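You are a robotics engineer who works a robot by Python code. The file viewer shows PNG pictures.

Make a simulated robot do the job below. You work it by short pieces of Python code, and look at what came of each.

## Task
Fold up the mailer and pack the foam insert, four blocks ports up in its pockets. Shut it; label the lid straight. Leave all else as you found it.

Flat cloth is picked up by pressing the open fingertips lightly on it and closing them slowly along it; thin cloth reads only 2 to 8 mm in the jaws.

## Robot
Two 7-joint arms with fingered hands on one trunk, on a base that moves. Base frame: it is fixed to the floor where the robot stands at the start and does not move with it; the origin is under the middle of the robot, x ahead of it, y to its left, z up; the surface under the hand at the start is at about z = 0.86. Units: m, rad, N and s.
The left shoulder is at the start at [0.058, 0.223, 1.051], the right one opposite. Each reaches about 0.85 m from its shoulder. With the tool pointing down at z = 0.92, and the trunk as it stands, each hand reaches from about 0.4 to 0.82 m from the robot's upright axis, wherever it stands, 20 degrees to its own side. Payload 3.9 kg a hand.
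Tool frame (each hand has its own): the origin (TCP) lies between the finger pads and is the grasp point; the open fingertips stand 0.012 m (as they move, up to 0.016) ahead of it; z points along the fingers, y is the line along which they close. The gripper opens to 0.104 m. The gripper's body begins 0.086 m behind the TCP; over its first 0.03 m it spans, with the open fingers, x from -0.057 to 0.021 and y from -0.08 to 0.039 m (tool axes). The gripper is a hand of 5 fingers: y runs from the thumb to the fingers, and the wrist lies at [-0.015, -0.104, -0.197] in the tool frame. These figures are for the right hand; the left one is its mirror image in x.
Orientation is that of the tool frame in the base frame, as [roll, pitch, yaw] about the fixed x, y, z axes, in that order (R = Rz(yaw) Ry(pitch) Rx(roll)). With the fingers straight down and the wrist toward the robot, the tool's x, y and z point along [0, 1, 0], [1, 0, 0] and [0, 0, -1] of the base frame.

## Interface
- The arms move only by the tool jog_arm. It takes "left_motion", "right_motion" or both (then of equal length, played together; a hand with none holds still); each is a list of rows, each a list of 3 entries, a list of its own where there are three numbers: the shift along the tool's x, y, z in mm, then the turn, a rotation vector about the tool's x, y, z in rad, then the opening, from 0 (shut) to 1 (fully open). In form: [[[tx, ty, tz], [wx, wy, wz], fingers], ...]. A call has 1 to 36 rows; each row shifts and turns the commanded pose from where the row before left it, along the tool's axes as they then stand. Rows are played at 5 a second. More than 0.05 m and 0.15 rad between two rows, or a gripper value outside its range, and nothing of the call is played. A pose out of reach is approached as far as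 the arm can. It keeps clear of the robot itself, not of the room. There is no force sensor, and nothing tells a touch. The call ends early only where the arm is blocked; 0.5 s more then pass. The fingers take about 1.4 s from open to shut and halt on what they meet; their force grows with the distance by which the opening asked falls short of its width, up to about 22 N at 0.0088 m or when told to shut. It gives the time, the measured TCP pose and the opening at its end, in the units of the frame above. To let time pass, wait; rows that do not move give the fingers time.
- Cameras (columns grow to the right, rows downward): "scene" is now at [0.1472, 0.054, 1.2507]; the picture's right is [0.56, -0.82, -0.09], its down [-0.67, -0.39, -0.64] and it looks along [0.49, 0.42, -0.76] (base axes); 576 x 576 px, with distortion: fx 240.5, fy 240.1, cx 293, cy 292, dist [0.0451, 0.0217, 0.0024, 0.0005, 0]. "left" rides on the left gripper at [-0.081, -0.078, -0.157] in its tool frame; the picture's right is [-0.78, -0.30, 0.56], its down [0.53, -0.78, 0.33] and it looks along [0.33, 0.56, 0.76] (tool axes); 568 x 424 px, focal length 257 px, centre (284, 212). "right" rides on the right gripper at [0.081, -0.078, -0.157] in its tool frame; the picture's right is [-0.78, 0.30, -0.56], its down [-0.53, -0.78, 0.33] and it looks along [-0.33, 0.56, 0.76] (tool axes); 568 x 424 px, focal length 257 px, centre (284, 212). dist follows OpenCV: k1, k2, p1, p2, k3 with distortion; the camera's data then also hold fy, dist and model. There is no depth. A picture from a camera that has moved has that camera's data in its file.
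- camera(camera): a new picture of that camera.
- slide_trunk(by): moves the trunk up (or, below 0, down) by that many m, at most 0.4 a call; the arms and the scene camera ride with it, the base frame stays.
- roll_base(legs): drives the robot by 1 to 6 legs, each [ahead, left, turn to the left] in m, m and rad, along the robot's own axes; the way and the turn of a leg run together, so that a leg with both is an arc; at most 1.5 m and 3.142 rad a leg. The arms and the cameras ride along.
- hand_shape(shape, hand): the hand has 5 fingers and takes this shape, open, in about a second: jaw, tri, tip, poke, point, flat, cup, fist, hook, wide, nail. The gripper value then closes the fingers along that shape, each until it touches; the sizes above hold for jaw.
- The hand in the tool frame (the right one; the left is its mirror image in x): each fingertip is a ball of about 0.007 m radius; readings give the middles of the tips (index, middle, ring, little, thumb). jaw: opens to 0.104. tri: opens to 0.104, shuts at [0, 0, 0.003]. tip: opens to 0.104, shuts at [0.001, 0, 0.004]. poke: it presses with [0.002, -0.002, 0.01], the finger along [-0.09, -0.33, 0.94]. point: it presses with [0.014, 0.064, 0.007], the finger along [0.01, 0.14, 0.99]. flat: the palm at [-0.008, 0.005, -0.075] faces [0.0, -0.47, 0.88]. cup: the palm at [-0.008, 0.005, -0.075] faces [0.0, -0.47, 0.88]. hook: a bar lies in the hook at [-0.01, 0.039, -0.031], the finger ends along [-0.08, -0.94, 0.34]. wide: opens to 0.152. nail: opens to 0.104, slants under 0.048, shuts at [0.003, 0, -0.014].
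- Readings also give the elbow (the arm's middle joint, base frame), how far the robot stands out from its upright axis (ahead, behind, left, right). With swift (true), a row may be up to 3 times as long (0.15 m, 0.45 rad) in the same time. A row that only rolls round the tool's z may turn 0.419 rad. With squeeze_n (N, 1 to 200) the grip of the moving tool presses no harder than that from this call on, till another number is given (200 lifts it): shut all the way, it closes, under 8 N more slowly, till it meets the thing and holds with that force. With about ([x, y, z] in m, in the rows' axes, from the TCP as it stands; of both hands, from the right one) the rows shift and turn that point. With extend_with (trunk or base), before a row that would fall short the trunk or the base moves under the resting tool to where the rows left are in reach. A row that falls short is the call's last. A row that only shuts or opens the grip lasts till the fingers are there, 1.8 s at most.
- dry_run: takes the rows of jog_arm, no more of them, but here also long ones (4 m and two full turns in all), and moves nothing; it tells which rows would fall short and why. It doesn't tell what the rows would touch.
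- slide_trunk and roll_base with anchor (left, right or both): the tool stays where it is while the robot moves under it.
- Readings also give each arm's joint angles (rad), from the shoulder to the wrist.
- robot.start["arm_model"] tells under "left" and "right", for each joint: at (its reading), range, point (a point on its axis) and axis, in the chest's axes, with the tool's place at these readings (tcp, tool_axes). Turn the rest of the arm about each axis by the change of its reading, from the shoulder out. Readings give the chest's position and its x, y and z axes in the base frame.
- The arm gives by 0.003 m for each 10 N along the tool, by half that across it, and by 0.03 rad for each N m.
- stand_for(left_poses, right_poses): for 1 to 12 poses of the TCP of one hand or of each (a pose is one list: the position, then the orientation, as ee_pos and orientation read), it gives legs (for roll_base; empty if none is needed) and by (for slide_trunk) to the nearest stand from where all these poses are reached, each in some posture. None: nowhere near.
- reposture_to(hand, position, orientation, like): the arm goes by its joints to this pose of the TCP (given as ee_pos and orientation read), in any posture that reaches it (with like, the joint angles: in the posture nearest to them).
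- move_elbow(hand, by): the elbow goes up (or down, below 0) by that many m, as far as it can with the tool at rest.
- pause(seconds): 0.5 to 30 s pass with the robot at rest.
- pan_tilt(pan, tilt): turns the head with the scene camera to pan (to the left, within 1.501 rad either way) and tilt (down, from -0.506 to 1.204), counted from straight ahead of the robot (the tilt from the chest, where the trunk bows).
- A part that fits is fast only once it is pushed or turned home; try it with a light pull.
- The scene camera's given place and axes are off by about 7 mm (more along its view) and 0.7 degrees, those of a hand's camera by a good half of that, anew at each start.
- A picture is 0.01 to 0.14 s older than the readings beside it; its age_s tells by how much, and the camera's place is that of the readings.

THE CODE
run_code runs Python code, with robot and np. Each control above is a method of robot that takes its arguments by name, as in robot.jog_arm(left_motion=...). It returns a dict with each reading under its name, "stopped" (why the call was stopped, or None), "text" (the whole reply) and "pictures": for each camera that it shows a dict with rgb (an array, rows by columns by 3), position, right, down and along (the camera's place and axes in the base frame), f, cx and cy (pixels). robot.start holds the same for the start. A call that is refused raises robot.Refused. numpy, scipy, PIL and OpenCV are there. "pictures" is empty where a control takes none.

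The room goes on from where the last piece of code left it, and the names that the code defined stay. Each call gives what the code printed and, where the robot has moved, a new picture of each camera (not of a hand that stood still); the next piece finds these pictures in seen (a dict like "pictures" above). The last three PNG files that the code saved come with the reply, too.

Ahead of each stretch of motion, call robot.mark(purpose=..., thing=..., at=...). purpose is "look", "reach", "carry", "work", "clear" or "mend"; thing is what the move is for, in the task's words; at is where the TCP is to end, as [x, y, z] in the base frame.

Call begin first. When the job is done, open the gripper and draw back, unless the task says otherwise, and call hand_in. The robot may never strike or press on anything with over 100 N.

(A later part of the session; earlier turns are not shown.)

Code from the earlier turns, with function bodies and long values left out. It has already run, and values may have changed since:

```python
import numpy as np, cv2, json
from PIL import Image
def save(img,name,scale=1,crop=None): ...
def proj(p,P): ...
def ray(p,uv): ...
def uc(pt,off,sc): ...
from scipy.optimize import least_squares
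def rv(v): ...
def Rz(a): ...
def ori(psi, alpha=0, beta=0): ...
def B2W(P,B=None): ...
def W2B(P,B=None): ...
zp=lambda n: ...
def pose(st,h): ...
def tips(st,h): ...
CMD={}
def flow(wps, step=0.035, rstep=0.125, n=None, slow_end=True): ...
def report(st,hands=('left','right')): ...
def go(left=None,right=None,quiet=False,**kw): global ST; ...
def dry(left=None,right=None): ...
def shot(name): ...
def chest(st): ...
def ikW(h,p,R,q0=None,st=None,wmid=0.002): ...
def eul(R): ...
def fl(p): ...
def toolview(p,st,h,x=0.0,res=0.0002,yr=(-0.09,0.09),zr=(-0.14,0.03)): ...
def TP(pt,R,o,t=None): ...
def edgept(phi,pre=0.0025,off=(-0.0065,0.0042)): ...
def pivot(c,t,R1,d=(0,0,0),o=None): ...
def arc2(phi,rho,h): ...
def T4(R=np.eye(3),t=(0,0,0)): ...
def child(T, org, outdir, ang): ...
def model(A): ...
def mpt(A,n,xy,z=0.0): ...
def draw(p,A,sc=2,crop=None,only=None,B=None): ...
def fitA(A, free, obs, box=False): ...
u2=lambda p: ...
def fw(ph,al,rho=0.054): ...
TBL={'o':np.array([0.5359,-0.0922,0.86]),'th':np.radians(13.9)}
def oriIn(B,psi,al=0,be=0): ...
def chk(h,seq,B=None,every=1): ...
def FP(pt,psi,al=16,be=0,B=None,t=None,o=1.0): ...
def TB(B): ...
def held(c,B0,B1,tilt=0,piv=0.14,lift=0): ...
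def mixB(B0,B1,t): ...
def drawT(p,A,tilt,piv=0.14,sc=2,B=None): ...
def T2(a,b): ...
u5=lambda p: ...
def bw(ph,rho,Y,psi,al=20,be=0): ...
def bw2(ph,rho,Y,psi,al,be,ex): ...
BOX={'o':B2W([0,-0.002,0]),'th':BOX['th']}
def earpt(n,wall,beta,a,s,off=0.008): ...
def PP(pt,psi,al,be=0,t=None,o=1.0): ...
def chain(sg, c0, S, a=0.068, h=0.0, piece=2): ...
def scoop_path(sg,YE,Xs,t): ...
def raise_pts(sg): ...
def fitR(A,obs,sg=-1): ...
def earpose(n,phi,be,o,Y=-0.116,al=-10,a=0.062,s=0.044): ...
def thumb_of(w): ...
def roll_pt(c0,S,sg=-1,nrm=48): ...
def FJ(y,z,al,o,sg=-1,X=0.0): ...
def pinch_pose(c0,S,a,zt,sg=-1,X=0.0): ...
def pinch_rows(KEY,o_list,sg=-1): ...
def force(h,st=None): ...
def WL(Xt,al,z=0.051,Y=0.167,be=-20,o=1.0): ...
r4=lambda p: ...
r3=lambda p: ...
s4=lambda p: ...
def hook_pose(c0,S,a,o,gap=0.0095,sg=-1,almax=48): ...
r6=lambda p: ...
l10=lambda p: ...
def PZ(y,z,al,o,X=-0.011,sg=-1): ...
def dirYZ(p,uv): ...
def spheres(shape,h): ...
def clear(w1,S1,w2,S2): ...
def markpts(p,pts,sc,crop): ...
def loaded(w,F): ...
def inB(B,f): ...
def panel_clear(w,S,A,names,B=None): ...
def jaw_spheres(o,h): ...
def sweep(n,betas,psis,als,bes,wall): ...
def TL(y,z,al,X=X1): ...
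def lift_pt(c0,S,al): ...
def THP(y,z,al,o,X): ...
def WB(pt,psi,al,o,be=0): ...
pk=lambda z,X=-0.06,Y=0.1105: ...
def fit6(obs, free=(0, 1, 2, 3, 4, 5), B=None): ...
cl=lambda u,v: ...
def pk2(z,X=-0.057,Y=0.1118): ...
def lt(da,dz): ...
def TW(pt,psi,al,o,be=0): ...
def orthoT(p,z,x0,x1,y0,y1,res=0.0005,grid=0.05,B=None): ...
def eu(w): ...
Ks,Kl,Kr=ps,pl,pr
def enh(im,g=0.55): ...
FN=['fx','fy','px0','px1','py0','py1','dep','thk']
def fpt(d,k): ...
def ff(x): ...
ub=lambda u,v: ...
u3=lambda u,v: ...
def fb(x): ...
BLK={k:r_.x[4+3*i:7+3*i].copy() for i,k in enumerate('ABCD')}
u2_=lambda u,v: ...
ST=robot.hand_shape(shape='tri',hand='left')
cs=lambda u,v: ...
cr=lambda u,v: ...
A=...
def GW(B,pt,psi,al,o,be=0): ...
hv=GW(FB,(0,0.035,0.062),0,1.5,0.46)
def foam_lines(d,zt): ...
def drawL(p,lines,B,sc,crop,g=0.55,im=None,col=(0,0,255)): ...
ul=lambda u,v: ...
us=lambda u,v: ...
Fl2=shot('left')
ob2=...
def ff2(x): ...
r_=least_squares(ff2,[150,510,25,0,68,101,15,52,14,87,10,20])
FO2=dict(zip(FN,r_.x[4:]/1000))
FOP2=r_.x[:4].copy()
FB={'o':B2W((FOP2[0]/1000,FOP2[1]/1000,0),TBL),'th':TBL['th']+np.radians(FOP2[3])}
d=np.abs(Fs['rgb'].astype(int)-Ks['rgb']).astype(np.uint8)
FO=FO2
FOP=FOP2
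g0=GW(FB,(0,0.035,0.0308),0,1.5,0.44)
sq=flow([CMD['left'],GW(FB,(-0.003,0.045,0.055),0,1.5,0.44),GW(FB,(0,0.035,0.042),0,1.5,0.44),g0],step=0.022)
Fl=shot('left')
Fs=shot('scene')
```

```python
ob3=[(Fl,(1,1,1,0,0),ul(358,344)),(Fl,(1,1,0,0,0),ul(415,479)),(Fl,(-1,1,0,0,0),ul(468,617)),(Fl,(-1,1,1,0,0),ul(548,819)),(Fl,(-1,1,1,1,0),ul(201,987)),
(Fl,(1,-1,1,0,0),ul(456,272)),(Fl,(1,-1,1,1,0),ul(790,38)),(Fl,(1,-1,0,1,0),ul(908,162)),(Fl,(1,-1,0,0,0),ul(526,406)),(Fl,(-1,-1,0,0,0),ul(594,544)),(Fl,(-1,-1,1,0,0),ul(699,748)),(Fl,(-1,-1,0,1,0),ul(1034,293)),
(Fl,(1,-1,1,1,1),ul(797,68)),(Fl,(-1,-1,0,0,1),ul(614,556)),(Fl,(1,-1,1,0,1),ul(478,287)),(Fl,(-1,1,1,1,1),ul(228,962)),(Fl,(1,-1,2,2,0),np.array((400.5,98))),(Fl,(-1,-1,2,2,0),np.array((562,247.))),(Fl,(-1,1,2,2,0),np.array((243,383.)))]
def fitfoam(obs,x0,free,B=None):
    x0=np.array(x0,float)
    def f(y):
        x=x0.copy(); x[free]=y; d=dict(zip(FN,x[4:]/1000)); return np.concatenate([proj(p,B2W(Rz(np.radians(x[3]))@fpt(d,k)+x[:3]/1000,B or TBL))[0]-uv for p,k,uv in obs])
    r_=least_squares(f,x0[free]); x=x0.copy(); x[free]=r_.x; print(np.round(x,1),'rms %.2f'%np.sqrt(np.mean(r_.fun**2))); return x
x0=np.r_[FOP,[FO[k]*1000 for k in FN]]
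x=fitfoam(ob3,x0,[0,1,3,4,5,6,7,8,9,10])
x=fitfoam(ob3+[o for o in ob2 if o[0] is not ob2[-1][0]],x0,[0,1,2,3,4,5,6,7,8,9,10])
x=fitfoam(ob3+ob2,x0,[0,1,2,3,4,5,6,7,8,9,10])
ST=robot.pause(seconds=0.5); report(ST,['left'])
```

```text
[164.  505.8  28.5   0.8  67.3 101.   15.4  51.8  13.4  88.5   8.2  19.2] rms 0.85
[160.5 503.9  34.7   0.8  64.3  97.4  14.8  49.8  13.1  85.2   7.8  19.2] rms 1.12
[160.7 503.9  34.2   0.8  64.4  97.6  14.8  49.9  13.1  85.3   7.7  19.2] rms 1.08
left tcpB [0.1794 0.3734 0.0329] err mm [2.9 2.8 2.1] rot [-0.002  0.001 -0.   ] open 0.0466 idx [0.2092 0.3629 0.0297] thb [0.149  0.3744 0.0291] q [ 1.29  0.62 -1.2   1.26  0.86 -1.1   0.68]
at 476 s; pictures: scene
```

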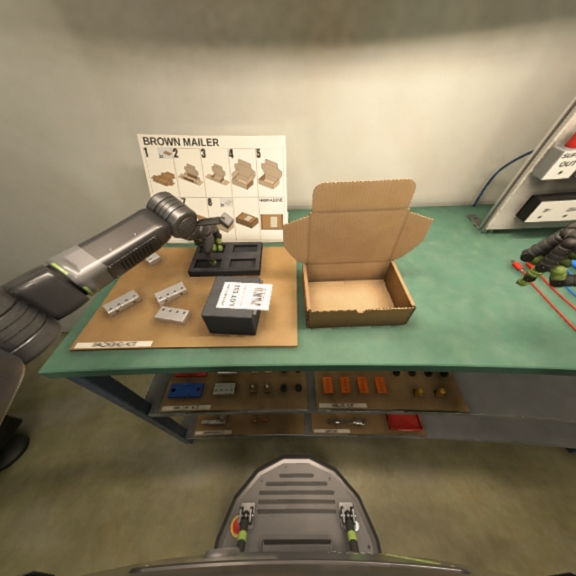

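```python
c0_=[CMD['left'][0]+[0,0,0.0012],CMD['left'][1],0.0]
go(left=[c0_],squeeze_n=10)
print(np.round(np.array(ST['left_fingertips']),4))
Fl=shot('left'); save(enh(Fl['rgb']),'a.png',2)
```

```text
left tcpB [0.1776 0.3717 0.033 ] err mm [1.1 1.1 1. ] rot [ 0.     0.001 -0.   ] open 0.035 idx [0.2001 0.3617 0.0295] thb [0.1509 0.3719 0.0291] q [ 1.29  0.62 -1.2   1.26  0.86 -1.1   0.68]
[[-0.0093  0.0227  0.0041]
 [ 0.0089  0.0236  0.0048]
 [ 0.025  -0.007  -0.0546]
 [ 0.0367 -0.0084 -0.0613]
 [-0.0006 -0.0268  0.0032]]
at 477 s; pictures: scene, left, a.png
```

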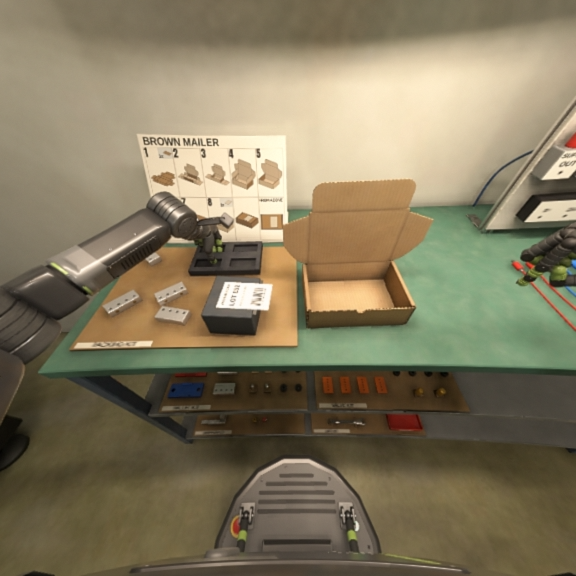

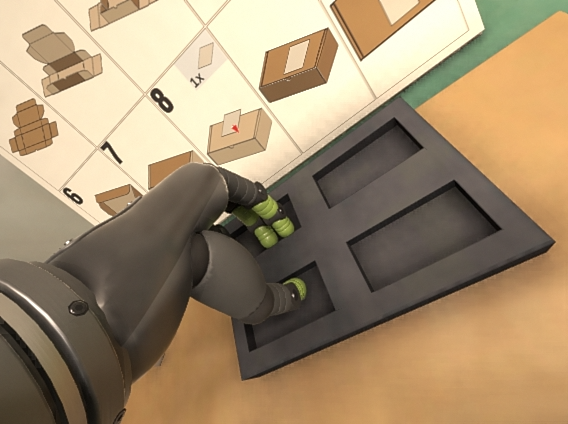

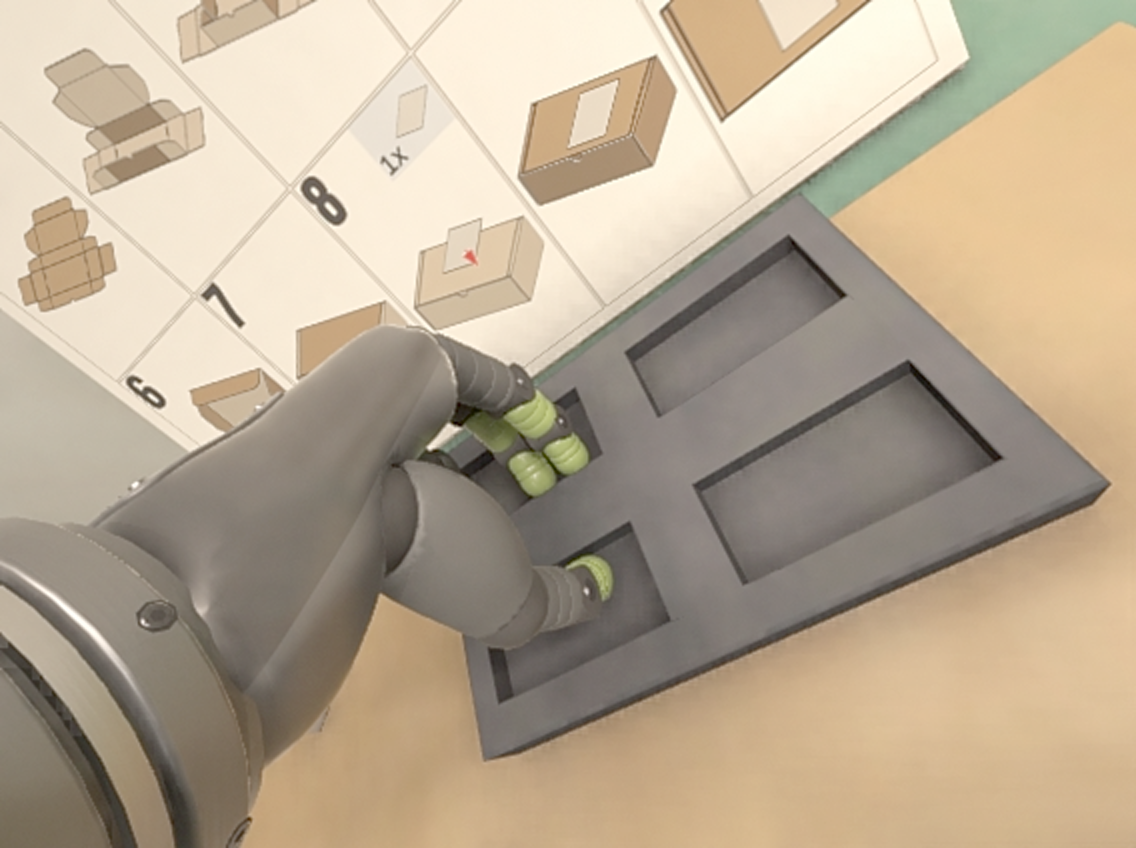

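```python
c1_=[c0_[0]+[0,0,0.001],c0_[1],0.0]
go(left=[c1_,c1_,c1_])
print(np.round(np.array(ST['left_fingertips']),4))
Fl=shot('left'); save(enh(Fl['rgb']),'a.png',6,(220,180,370,340))
```

```text
left tcpB [0.178  0.3718 0.033 ] err mm [1.5 1.2 0. ] rot [-0.002 -0.001  0.002] open 0.0251 idx [0.1954 0.3626 0.0293] thb [0.1567 0.3728 0.0297] q [ 1.29  0.62 -1.2   1.27  0.86 -1.1   0.68]
[[-0.0087  0.0176  0.0042]
 [ 0.0089  0.0177  0.0047]
 [ 0.0245 -0.0075 -0.061 ]
 [ 0.0355 -0.0085 -0.0668]
 [ 0.0004 -0.0214  0.0027]]
at 478 s; pictures: scene, left, a.png
```

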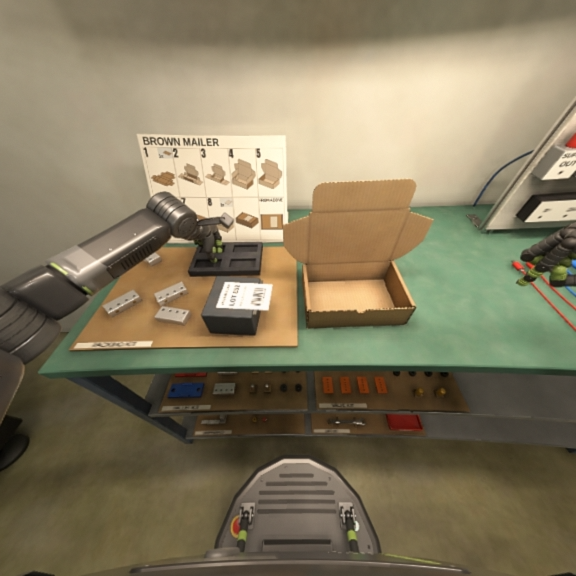

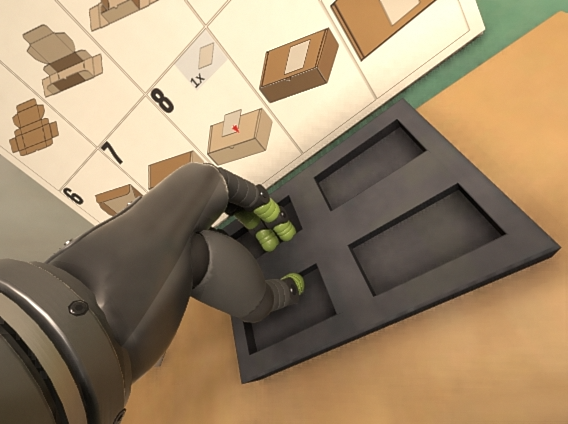

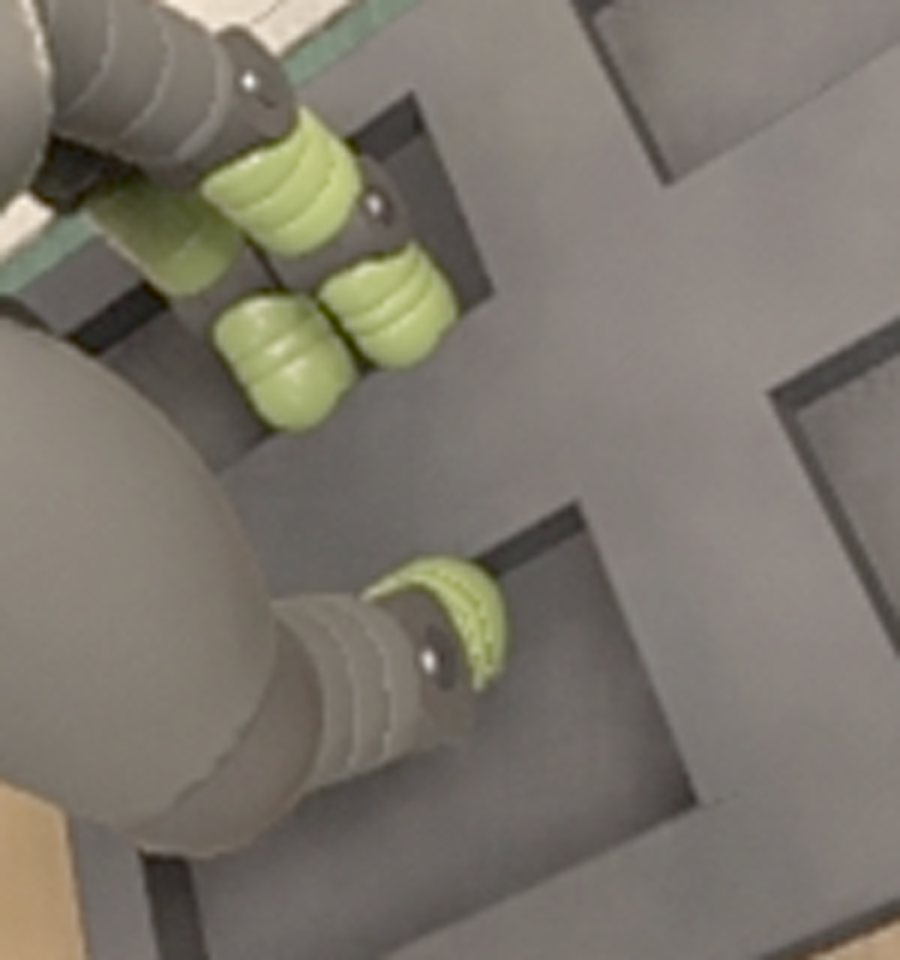

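```python
robot.mark(purpose='carry',thing='foam insert',at=[float(v) for v in B2W((0,0.035,0.03))])
w=CMD['left']
def sh(w,d,B=None,o=None): return [w[0]+Rz((B or BOX)['th'])@np.array(d,float),w[1],w[2] if o is None else o]
go(left=[sh(w,(0,0,0.005),TBL),sh(w,(-0.002,0,0.015),TBL),sh(w,(-0.008,0,0.03),TBL),sh(w,(-0.016,-0.001,0.045),TBL)])
print(np.round(np.array(ST['left_fingertips']),4))
Fl=shot('left'); Fs=shot('scene'); save(enh(Fs['rgb']),'b.png',7,(160,190,300,300))
```

```text
left tcpB [0.1622 0.3734 0.078 ] err mm [ 1.7  3.1 -0. ] rot [-0.002 -0.001  0.002] open 0.0254 idx [0.1797 0.3642 0.0743] thb [0.1409 0.3744 0.0747] q [ 1.35  0.67 -1.2   1.38  0.9  -1.2   0.71]
[[-0.0087  0.0176  0.0042]
 [ 0.0089  0.0177  0.0047]
 [ 0.0255 -0.0045 -0.0645]
 [ 0.0367 -0.0059 -0.0694]
 [ 0.0004 -0.0214  0.0027]]
at 480 s; pictures: scene, left, b.png
```

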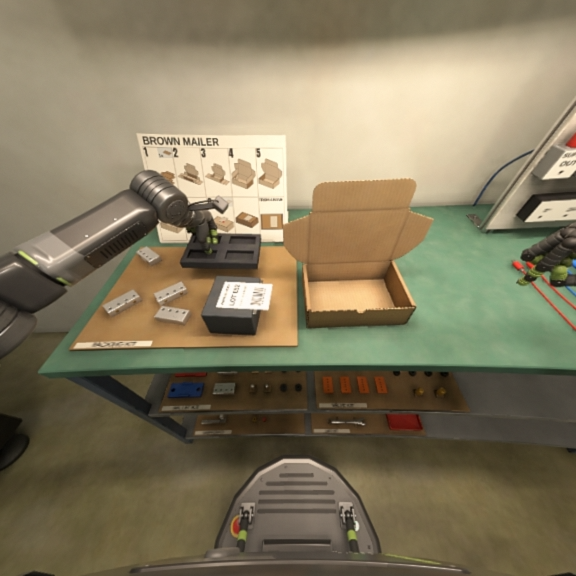

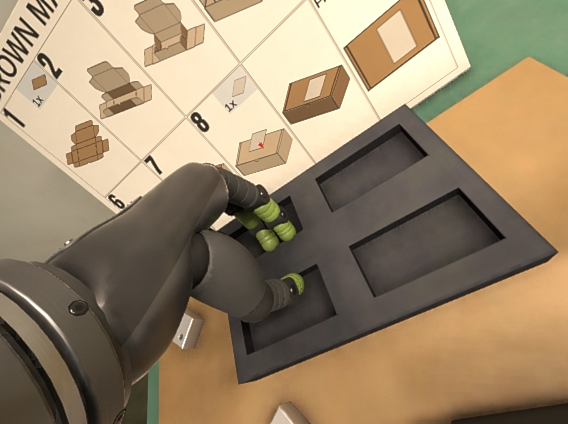

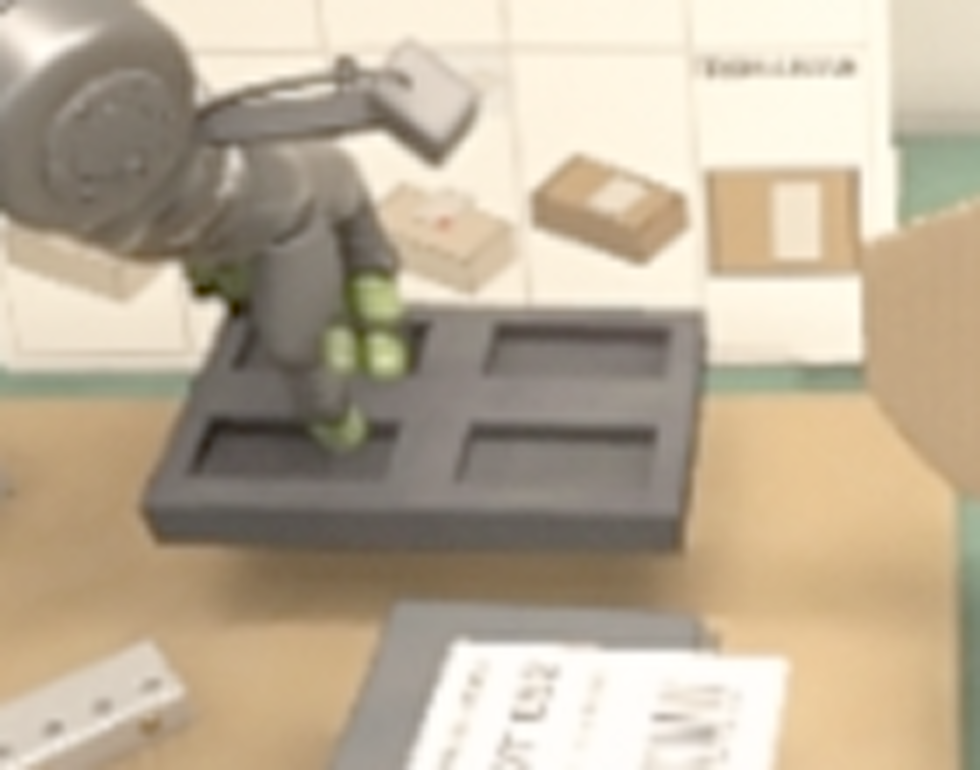

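```python
BRD=Fl
hvb=GW(BOX,(-0.004,0.037,0.12),0,1.5,0.0)
sq=flow([CMD['left'],TW((0.10,0.53,0.13),1,1.5,0),TW((0.0,0.485,0.15),1.5,1.5,0),TW((-0.018,0.38,0.15),2,1.5,0),GW(BOX,(-0.012,0.11,0.138),0,1.5,0),hvb],step=0.033)
for w in sq: print(np.round(W2B(w[0],TBL),3))
dry(left=sq)
go(left=sq)
print(np.round(np.array(ST['left_fingertips']),4))
Fl=shot('left'); Fs=shot('scene'); Fr=shot('right')
save(enh(Fl['rgb'],0.7),'a.png',2); save(enh(Fs['rgb'],0.7),'b.png',7,(280,200,430,340)); save(enh(Fr['rgb'],0.7),'c.png',5,(120,30,330,250))
```

```text
[0.134 0.536 0.099]
[0.112 0.532 0.123]
[0.087 0.527 0.134]
[0.053 0.517 0.142]
[0.021 0.502 0.148]
[0.    0.485 0.15 ]
[-0.009  0.461  0.15 ]
[-0.015  0.428  0.15 ]
[-0.018  0.392  0.15 ]
[-0.017  0.36   0.149]
[-0.016  0.329  0.147]
[-0.015  0.297  0.142]
[-0.014  0.266  0.137]
[-0.01   0.235  0.131]
[-0.006  0.211  0.124]
[-0.003  0.197  0.12 ]
every row is in reach
left fingertips at the last pose, as now bent (base frame): [[0.506, 0.097, 0.977], [0.501, 0.115, 0.977], [0.473, 0.123, 1.045], [0.468, 0.134, 1.05], [0.465, 0.095, 0.977]]
left tcpB [-0.0028  0.0388  0.1202] err mm [1.2 1.8 0.2] rot [-0.002  0.004  0.001] open 0.0237 idx [0.0149 0.0301 0.1164] thb [-0.0242  0.0392  0.117 ] q [ 1.52 -0.   -1.39  1.53  0.78 -1.7   1.46]
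[[-0.0087  0.0176  0.0042]
 [ 0.0089  0.0177  0.0047]
 [ 0.0244 -0.0034 -0.0661]
 [ 0.0378 -0.0047 -0.0694]
 [ 0.0004 -0.0214  0.0027]]
at 483 s; pictures: scene, left, a.png, b.png, c.png
```

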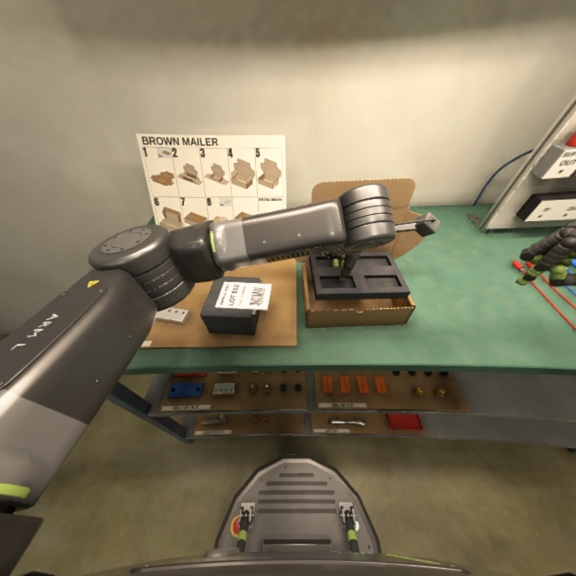

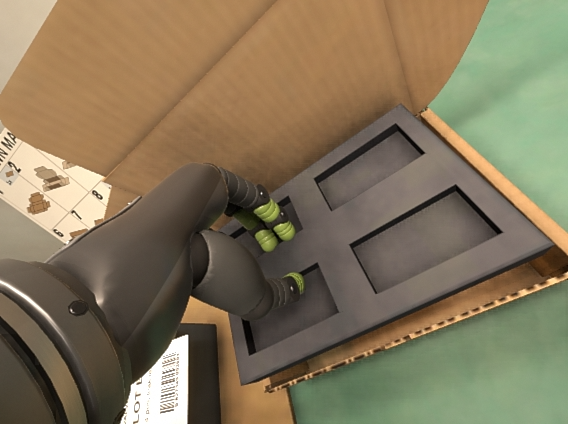

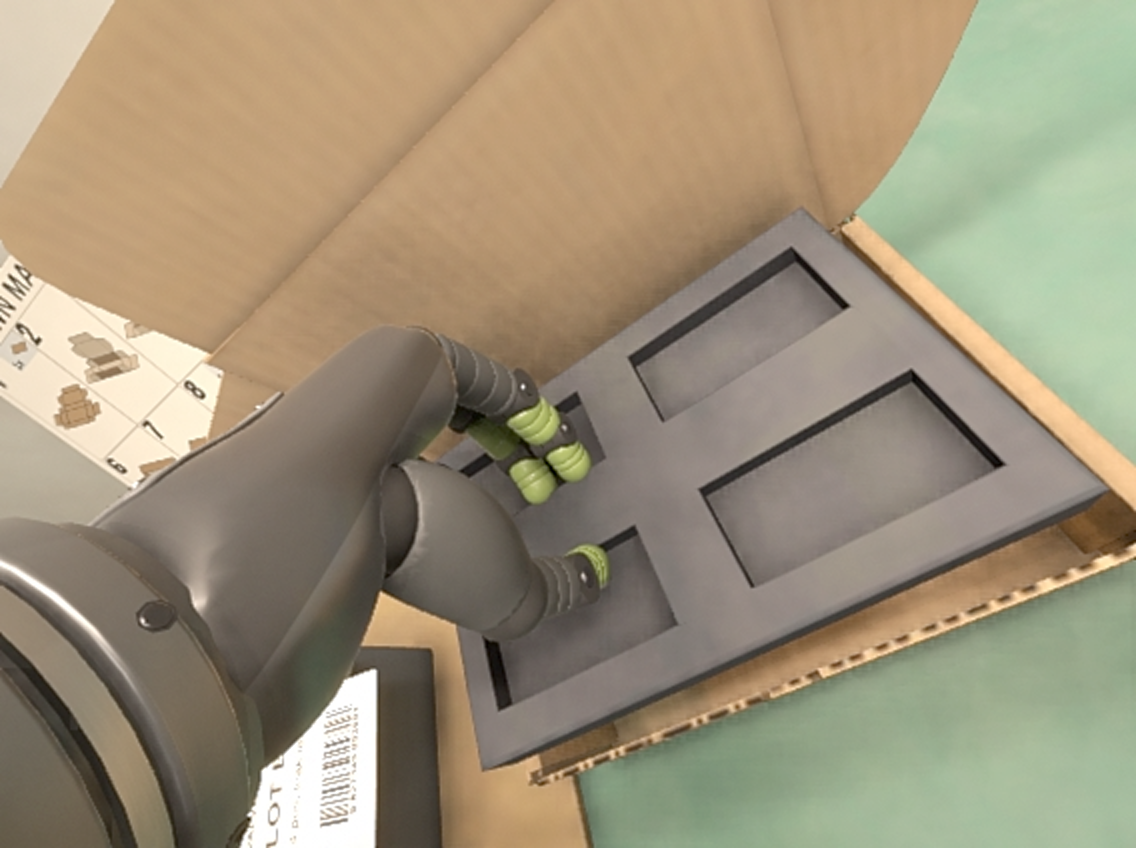

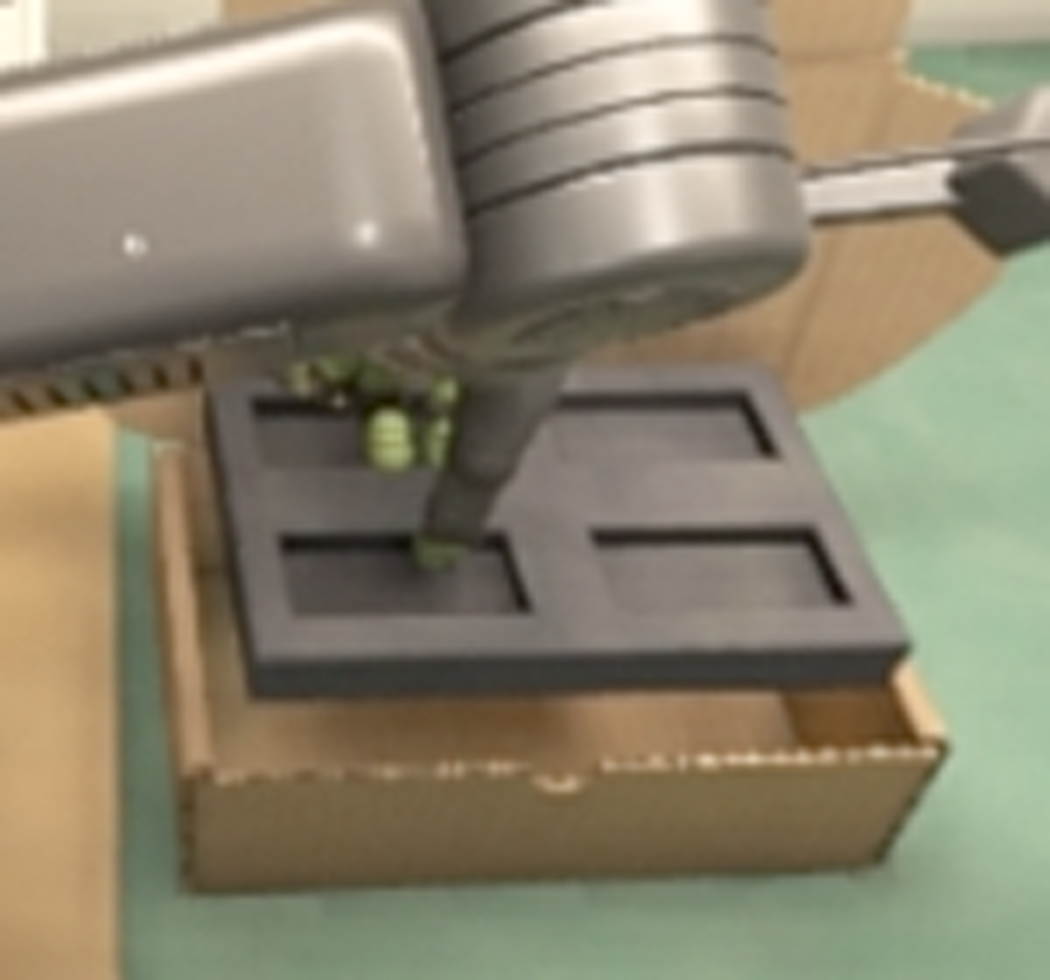

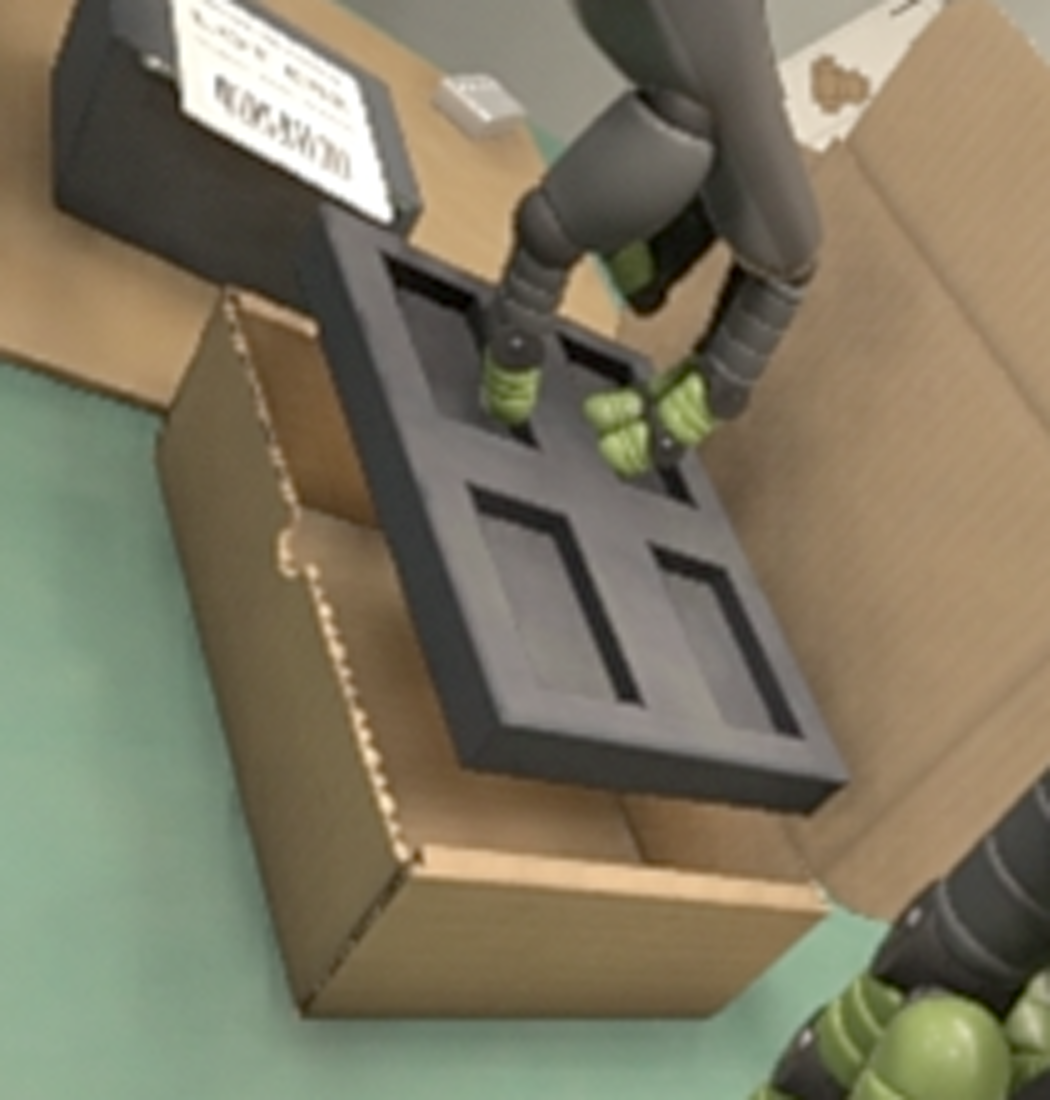

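```python
cl=lambda u,v:np.array(uc((u,v),(0,0),2)); cr=lambda u,v:np.array(uc((u,v),(120,30),5)); cs=lambda u,v:np.array(uc((u,v),(280,200),7))
obx=[(Fl,(0.078,-0.1192,0.073),cl(857,215)),(Fl,(-0.078,0.1192,0.073),cl(529,778)),(Fr,(-0.078,-0.1192,0.073),cr(421,877)),(Fr,(-0.078,-0.1192,0.002),cr(302,1016)),(Fr,(0.078,-0.1192,0.073),cr(827,912)),(Fr,(0.078,-0.1192,0.002),cr(713,1018)),(Fr,(-0.078,0.118,0.073),cr(226,290)),
(Fs,(-0.078,0.1192,0.073),cs(183,770)),(Fs,(-0.078,-0.1192,0.073),cs(948,738)),(Fs,(-0.078,0.1192,0.002),cs(185,890)),(Fs,(-0.078,-0.1192,0.002),cs(882,866)),(Fs,(0.078,0.1192,0.073),cs(152,443))]
vb=fit6(obx)
of=[(Fl,(1,-1,2,2,0),cl(803,207)),(Fl,(-1,-1,2,2,0),cl(1109,491)),(Fl,(-1,1,2,2,0),cl(482,768)),(Fl,(1,-1,1,1,0),cl(793,247)),(Fl,(1,-1,0,1,0),cl(851,307)),(Fl,(1,-1,0,0,0),cl(665,422)),(Fl,(1,-1,1,0,0),cl(627,356)),
(Fl,(-1,-1,0,1,0),cl(912,370)),(Fl,(-1,-1,1,1,0),cl(1005,465)),(Fl,(-1,-1,1,0,0),cl(753,588)),(Fl,(-1,-1,0,0,0),cl(699,489)),(Fl,(-1,1,0,0,0),cl(635,525)),(Fl,(-1,1,1,0,0),cl(679,625)),(Fl,(-1,1,1,1,0),cl(498,710)),
(Fr,(-1,-1,2,2,0),cr(498,724)),(Fr,(1,-1,2,2,0),cr(849,779)),(Fr,(-1,1,2,2,0),cr(318,200)),(Fr,(-1,-1,2,2,2),cr(462,767)),(Fr,(1,-1,2,2,2),cr(810,813)),(Fr,(-1,-1,1,0,0),cr(468,483)),(Fr,(-1,-1,0,0,0),cr(568,514)),(Fr,(-1,-1,0,1,0),cr(646,705)),
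(Fr,(1,-1,0,0,0),cr(647,541)),(Fr,(1,-1,1,0,0),cr(727,567)),(Fr,(1,-1,1,1,0),cr(803,738)),(Fr,(-1,1,1,1,0),cr(381,250)),
(Fs,(-1,1,2,2,0),cs(250,661)),(Fs,(-1,-1,2,2,0),cs(910,643)),(Fs,(-1,1,2,2,2),cs(248,698)),(Fs,(1,-1,2,2,0),cs(768,364))]
def ff6(x):
    d={**FO,**dict(zip(['fx','fy','px0','px1','py0','py1','thk'],x[6:]/1000))}; R=rv(np.radians(x[3:6]))
    return np.concatenate([proj(p,B2W(R@fpt(d,k)+x[:3]/1000))[0]-uv for p,k,uv in of])
r_=least_squares(ff6,[0,0,115,0,0,0,65,100,15,51,13,87,20]); print(np.round(r_.x,1),'rms',np.sqrt(np.mean(r_.fun**2))); print(np.round(r_.fun,1)); vf=r_.x
# hand outline in the plane of the index finger / thumb (tool frame)
p_,R_=pose(ST,'left')
def toolpt(uv,xt):
    d=R_.T@ray(Fr,cr(*uv))[0]; c=R_.T@(Fr['position']-p_); return np.round(c+d*(xt-c[0])/d[0],4)
for nm,uv,xt in[('idx tip',(622,452),-0.009),('DIP back',(680,462),-0.009),('PIP back',(750,405),-0.011),('prox back',(780,345),-0.012),('MCP back',(820,255),-0.013),('thumb tip',(512,398),0),('th front1',(482,390),0),('th front2',(488,320),0),('th front3',(503,275),0),('th MCP',(514,215),0),('thenar',(560,160),0),('thenar2',(630,95),0)]:
    print(nm,toolpt(uv,xt))
```

```text
t mm, rot deg [ 0.7 -1.6 -1.1 -0.   0.7 -0.5] res [-2.8 -1.5 -0.4 -0.3 -1.2 -1.2 -1.7  1.4  1.   0.5 -1.   1.6  0.8 -0.4  1.5  0.3  1.1  1.1  0.3  1.  -0.4  1.1  1.3 -0. ]
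[ -3.8   0.4 116.1   3.3  -0.7   0.8  65.7  99.8  15.   50.9  13.2  87.1  19.3] rms 0.6962959322775985
[-0.4 -1.2 -0.9 -0.8 -0.5  0.4 -0.  -0.1  0.3  0.3 -0.5  0.2  0.9  0.3  0.1  0.1 -0.2  0.5 -0.3 -0.3  0.3 -0.1 -0.  -0.  -0.8 -0.7  0.7 -0.3 -0.  -1.   0.4
  0.3  0.1 -0.4 -0.5 -0.3  0.5  0.4 -1.8 -0.5 -0.7  0.2 -0.7  1.  -0.9 -0.1 -0.4  0.   0.4  0.9 -1.5 -0.9  1.8 -0.4  1.7  0.8  0.9  0.2  1.5  0.1]
idx tip [-0.009   0.0217  0.0023]
DIP back [-0.009   0.0439 -0.002 ]
PIP back [-0.011   0.0522 -0.0318]
prox back [-0.012   0.0466 -0.0548]
MCP back [-0.013   0.0378 -0.0851]
thumb tip [ 0.     -0.0172  0.0033]
th front1 [ 0.     -0.0274  0.0045]
th front2 [ 0.     -0.037  -0.0173]
th front3 [ 0.     -0.0398 -0.0316]
th MCP [ 0.     -0.0456 -0.0485]
thenar [ 0.     -0.0417 -0.0675]
thenar2 [ 0.     -0.0336 -0.0911]
at 483 s; pictures: none, as the robot has not moved
```

```python
FO.update(fx=0.0657,fy=0.0998,px0=0.015,px1=0.0509,py0=0.0132,py1=0.0871,thk=0.020,dep=0.008)
Tf=TB(BOX)@T4(rv(np.radians(vf[3:6])),vf[:3]/1000)          # foam top centre now
BOX.update(o=B2W((vb[0]/1000,vb[1]/1000,0)),th=BOX['th']+np.radians(vb[5]))
Hc=T4(CMD['left'][1],CMD['left'][0])
def foam_at(z,t=1.0):
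    M=TB(BOX)@T4(t=(-0.0035,0,z))@np.linalg.inv(Tf)@Hc; return [M[:3,3],M[:3,:3],0.0]
sq=flow([CMD['left'],foam_at(0.100),foam_at(0.06),foam_at(0.030),foam_at(0.0232)],step=0.018)
print([np.round(W2B(w[0]),4) for w in sq])
go(left=sq); print(force('left'))
Fl=shot('left'); Fs=shot('scene'); Fr=shot('right')
Image.fromarray(drawL(Fl,foam_lines(FO,0.0235),{'o':B2W((-0.0035,0,0)),'th':BOX['th']},2,(0,0,568,424),0.7)).save('a.png'); save(enh(Fr['rgb'],0.7),'c.png',5,(120,30,330,250))
```

```text
[array([-0.0035,  0.0371,  0.1089]), array([-0.0031,  0.0367,  0.093 ]), array([-0.0031,  0.0367,  0.077 ]), array([-0.0031,  0.0367,  0.0609]), array([-0.0031,  0.0367,  0.0449]), array([-0.0031,  0.0367,  0.0321]), array([-0.0031,  0.0367,  0.0249])]
left tcpB [-0.0018  0.0381  0.0268] err mm [1.3 1.3 1.9] rot [-0.001 -0.006  0.005] open 0.0238 idx [0.0158 0.029  0.0235] thb [-0.0222  0.0386  0.023 ] q [ 1.37  0.04 -1.51  1.54  0.65 -1.51  1.54]
[8.9 8.6 6.1]
at 485 s; pictures: scene, left, a.png, c.png
```

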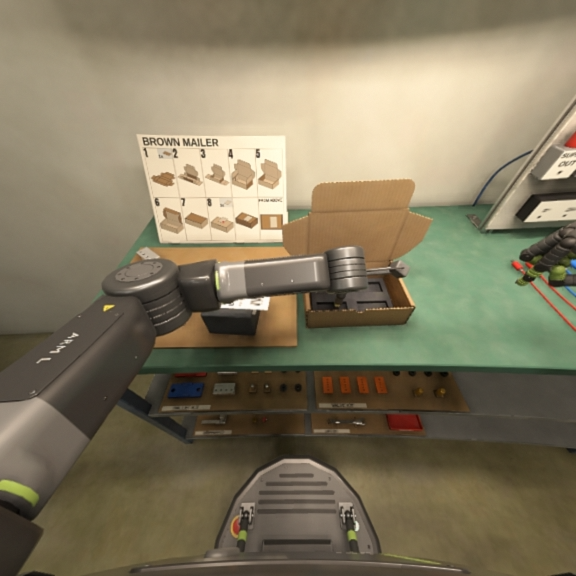

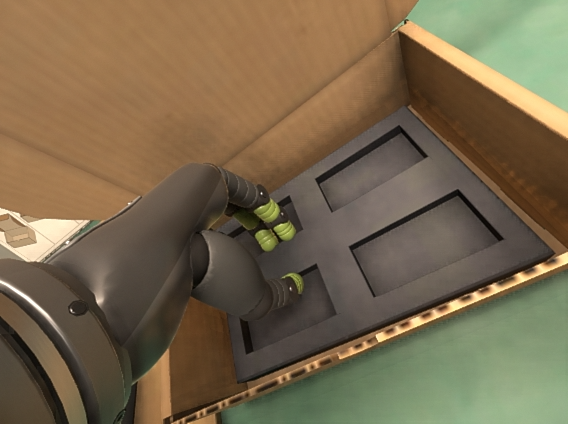

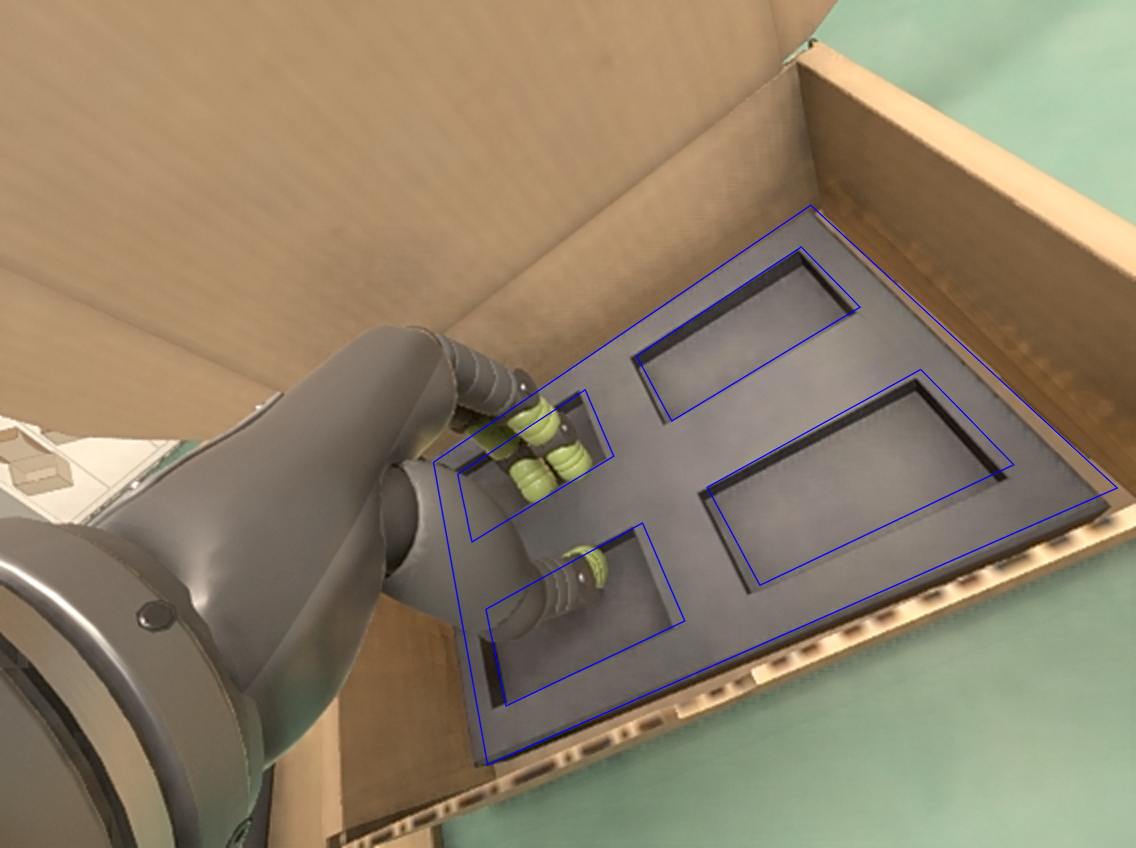

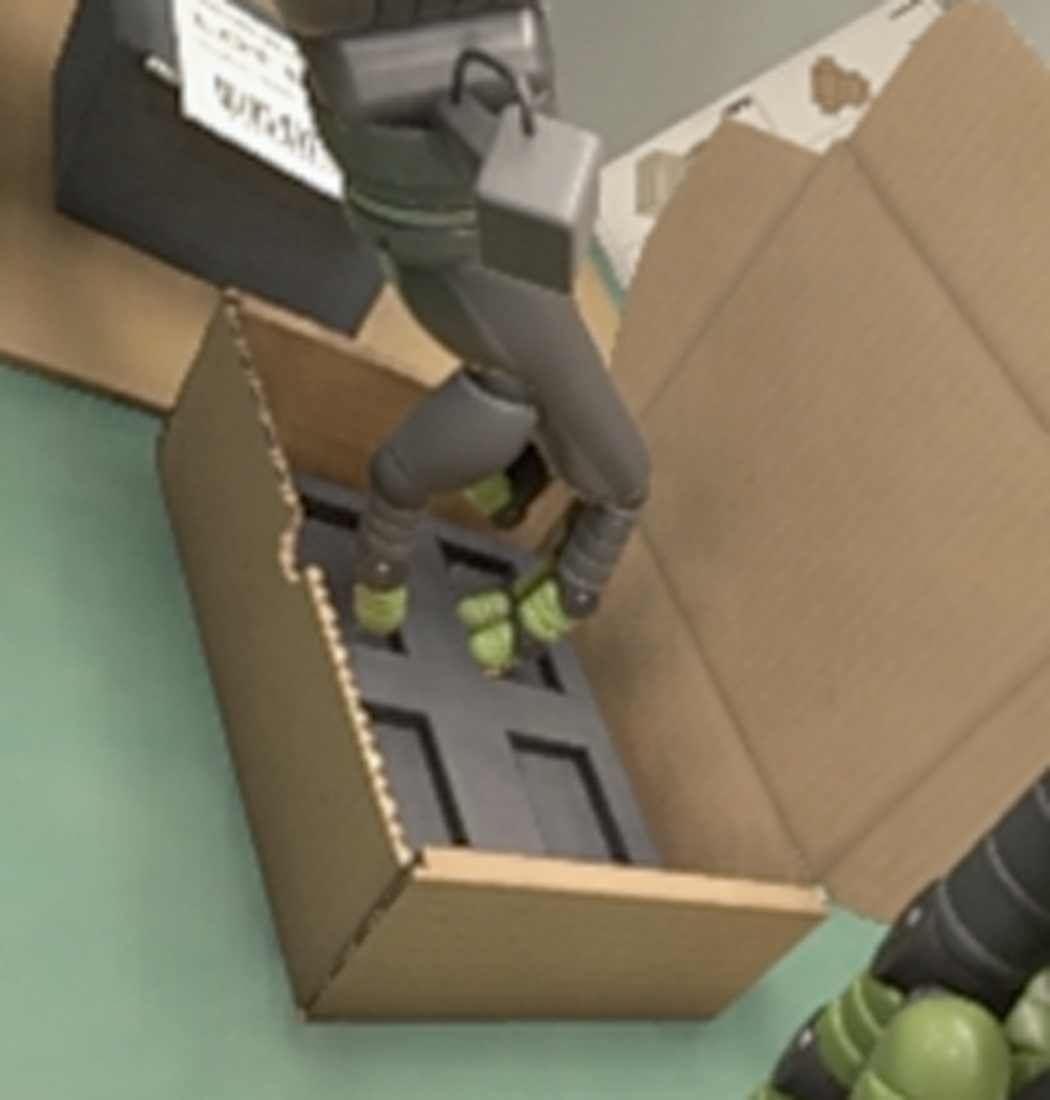

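```python
def fitG(obs,free,x0=None,B=None,quiet=False):
    # obs: (picture, point or (point,point), pixel) ; a pair is a line the pixel lies on
    x0=np.zeros(6) if x0 is None else np.array(x0,float)
    def f(y):
        v=x0.copy(); v[list(free)]=y; t,R=v[:3]/1000,rv(np.radians(v[3:])); out=[]
        for p,P,uv in obs:
            P=np.array(P,float)
            if P.ndim==1: out+=list(proj(p,B2W(R@P+t,B))[0]-uv)
            else:
                W=B2W(P@R.T+t,B); n=np.cross(W[0]-p['position'],W[1]-p['position']); n/=np.linalg.norm(n); out.append(250*n@ray(p,np.array(uv))[0])
        return np.array(out)
    r_=least_squares(f,x0[list(free)]); v=x0.copy(); v[list(free)]=r_.x
    if not quiet: print('t mm, rot deg',np.round(v,1),'res',np.round(r_.fun,1))
    return v
Fl=shot('left'); Image.fromarray(draw(Fl,A,2,only=['L','R','F','B','base'])).save('a.png')
ob=[(Fl,fpt(FO,k),cl(*uv)) for k,uv in[((1,-1,1,1,0),(799,251)),((1,-1,0,1,0),(855,313)),((1,-1,0,0,0),(665,424)),((1,-1,1,0,0),(631,357)),((-1,-1,0,1,0),(917,379)),((-1,-1,1,1,0),(1007,479)),((-1,-1,1,0,0),(749,594)),((-1,-1,0,0,0),(698,493)),((-1,1,0,0,0),(634,528)),((-1,1,1,1,0),(493,707)),((-1,-1,2,2,0),(1110,505)),((-1,1,2,2,0),(475,764))]]
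v=fitG(ob,(0,1,2,5),[0,0,23,0,0,0])
obx=[(Fl,(0.078,-0.1192,0.0735),cl(813,42)),(Fl,(0.0745,-0.1108,0.0739),cl(797,62)),(Fl,[(0.07,-0.1108,0.0739),(-0.07,-0.1108,0.0739)],cl(1135,290)),(Fl,[(0.07,-0.1192,0.0735),(-0.07,-0.1192,0.0735)],cl(1135,228)),
(Fl,[(0.07,0.1108,0.0739),(-0.07,0.1108,0.0739)],cl(338,700)),(Fl,(-0.0745,0.1108,0.0739),cl(345,828)),(Fl,[(0.0748,0.1,0.072),(0.0748,-0.1,0.072)],cl(450,330))]
v=fitG(obx,(0,1,2,5))
```

```text
t mm, rot deg [-4.4  2.9 25.2  0.   0.  -1.2] res [ 0.3 -0.   0.9  0.3 -0.   0.5  0.4  0.5 -0.5 -0.1 -0.2 -0.4 -0.4 -0.3  0.2 -0.1 -0.4 -0.5  0.3 -0.1  0.1 -0.  -0.5  0.5]
t mm, rot deg [-1.1  2.  -1.8  0.   0.  -0.2] res [ 0.6 -0.8 -0.7 -0.   0.4 -1.   0.6 -0.3  0.1 -0.6]
at 485 s; pictures: a.png
```

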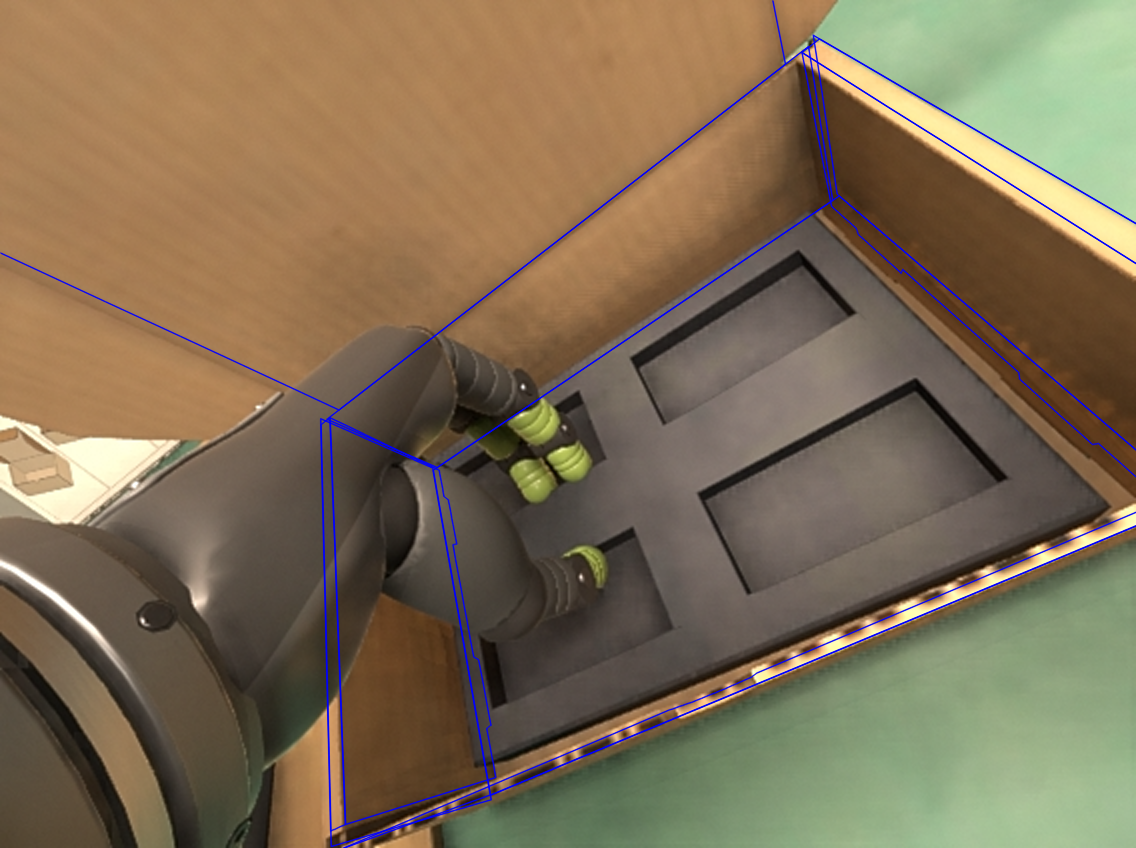

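```python
FOAMB={'o':B2W((-0.0044,0.0029,0)),'th':BOX['th']+np.radians(-1.2)}
def BB(k): return {'o':B2W((BLK[k][0]/1000,BLK[k][1]/1000,0),TBL),'th':TBL['th']+np.radians(BLK[k][2])}
robot.mark(purpose='clear',thing='foam insert',at=[float(v) for v in B2W((-0.005,0.04,0.11))])
w=CMD['left']; o1=sh(w,(0,0,0.002),o=0.40)
go(left=[o1],quiet=True)
hvA=GW(BB('A'),(0.002,0,0.058),0,1,0.46)
robot.mark(purpose='reach',thing='block',at=[float(v) for v in B2W((0.002,0,0.0257),BB('A'))])
sq=flow([o1,sh(o1,(-0.002,0.001,0.04),o=0.42),GW(BOX,(-0.015,0.07,0.115),-2,1,0.45),TW((-0.035,0.40,0.135),-5,1,0.46),TW((-0.045,0.565,0.118),-10,1,0.46),hvA],step=0.04)
dry(left=sq); go(left=sq)
def blk_lines(zt=0.0265,hx=0.0169,hy=0.0358): return [[(hx,hy,zt),(hx,-hy,zt),(-hx,-hy,zt),(-hx,hy,zt),(hx,hy,zt)]]
Fl=shot('left'); Fs=shot('scene'); Fr=shot('right')
im=drawL(Fl,blk_lines(),BB('A'),5,(200,150,400,350),0.9); Image.fromarray(im).save('a.png')
Image.fromarray(drawL(Fs,foam_lines(FO,0.0245),FOAMB,7,(280,230,430,340),0.7)).save('b.png')
```

```text
every row is in reach
left fingertips at the last pose, as now bent (base frame): [[0.369, 0.473, 0.914], [0.369, 0.491, 0.914], [0.341, 0.507, 0.983], [0.34, 0.519, 0.987], [0.323, 0.482, 0.914]]
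left tcpB [-0.0327  0.4441  0.0585] err mm [1.8 0.9 0.5] rot [-0.005 -0.002  0.001] open 0.046 idx [-0.0059  0.4275  0.0552] thb [-0.0634  0.4512  0.0552] q [ 1.24  1.31 -1.28  2.11  1.04 -1.01  0.7 ]
at 490 s; pictures: scene, left, a.png, b.png
```

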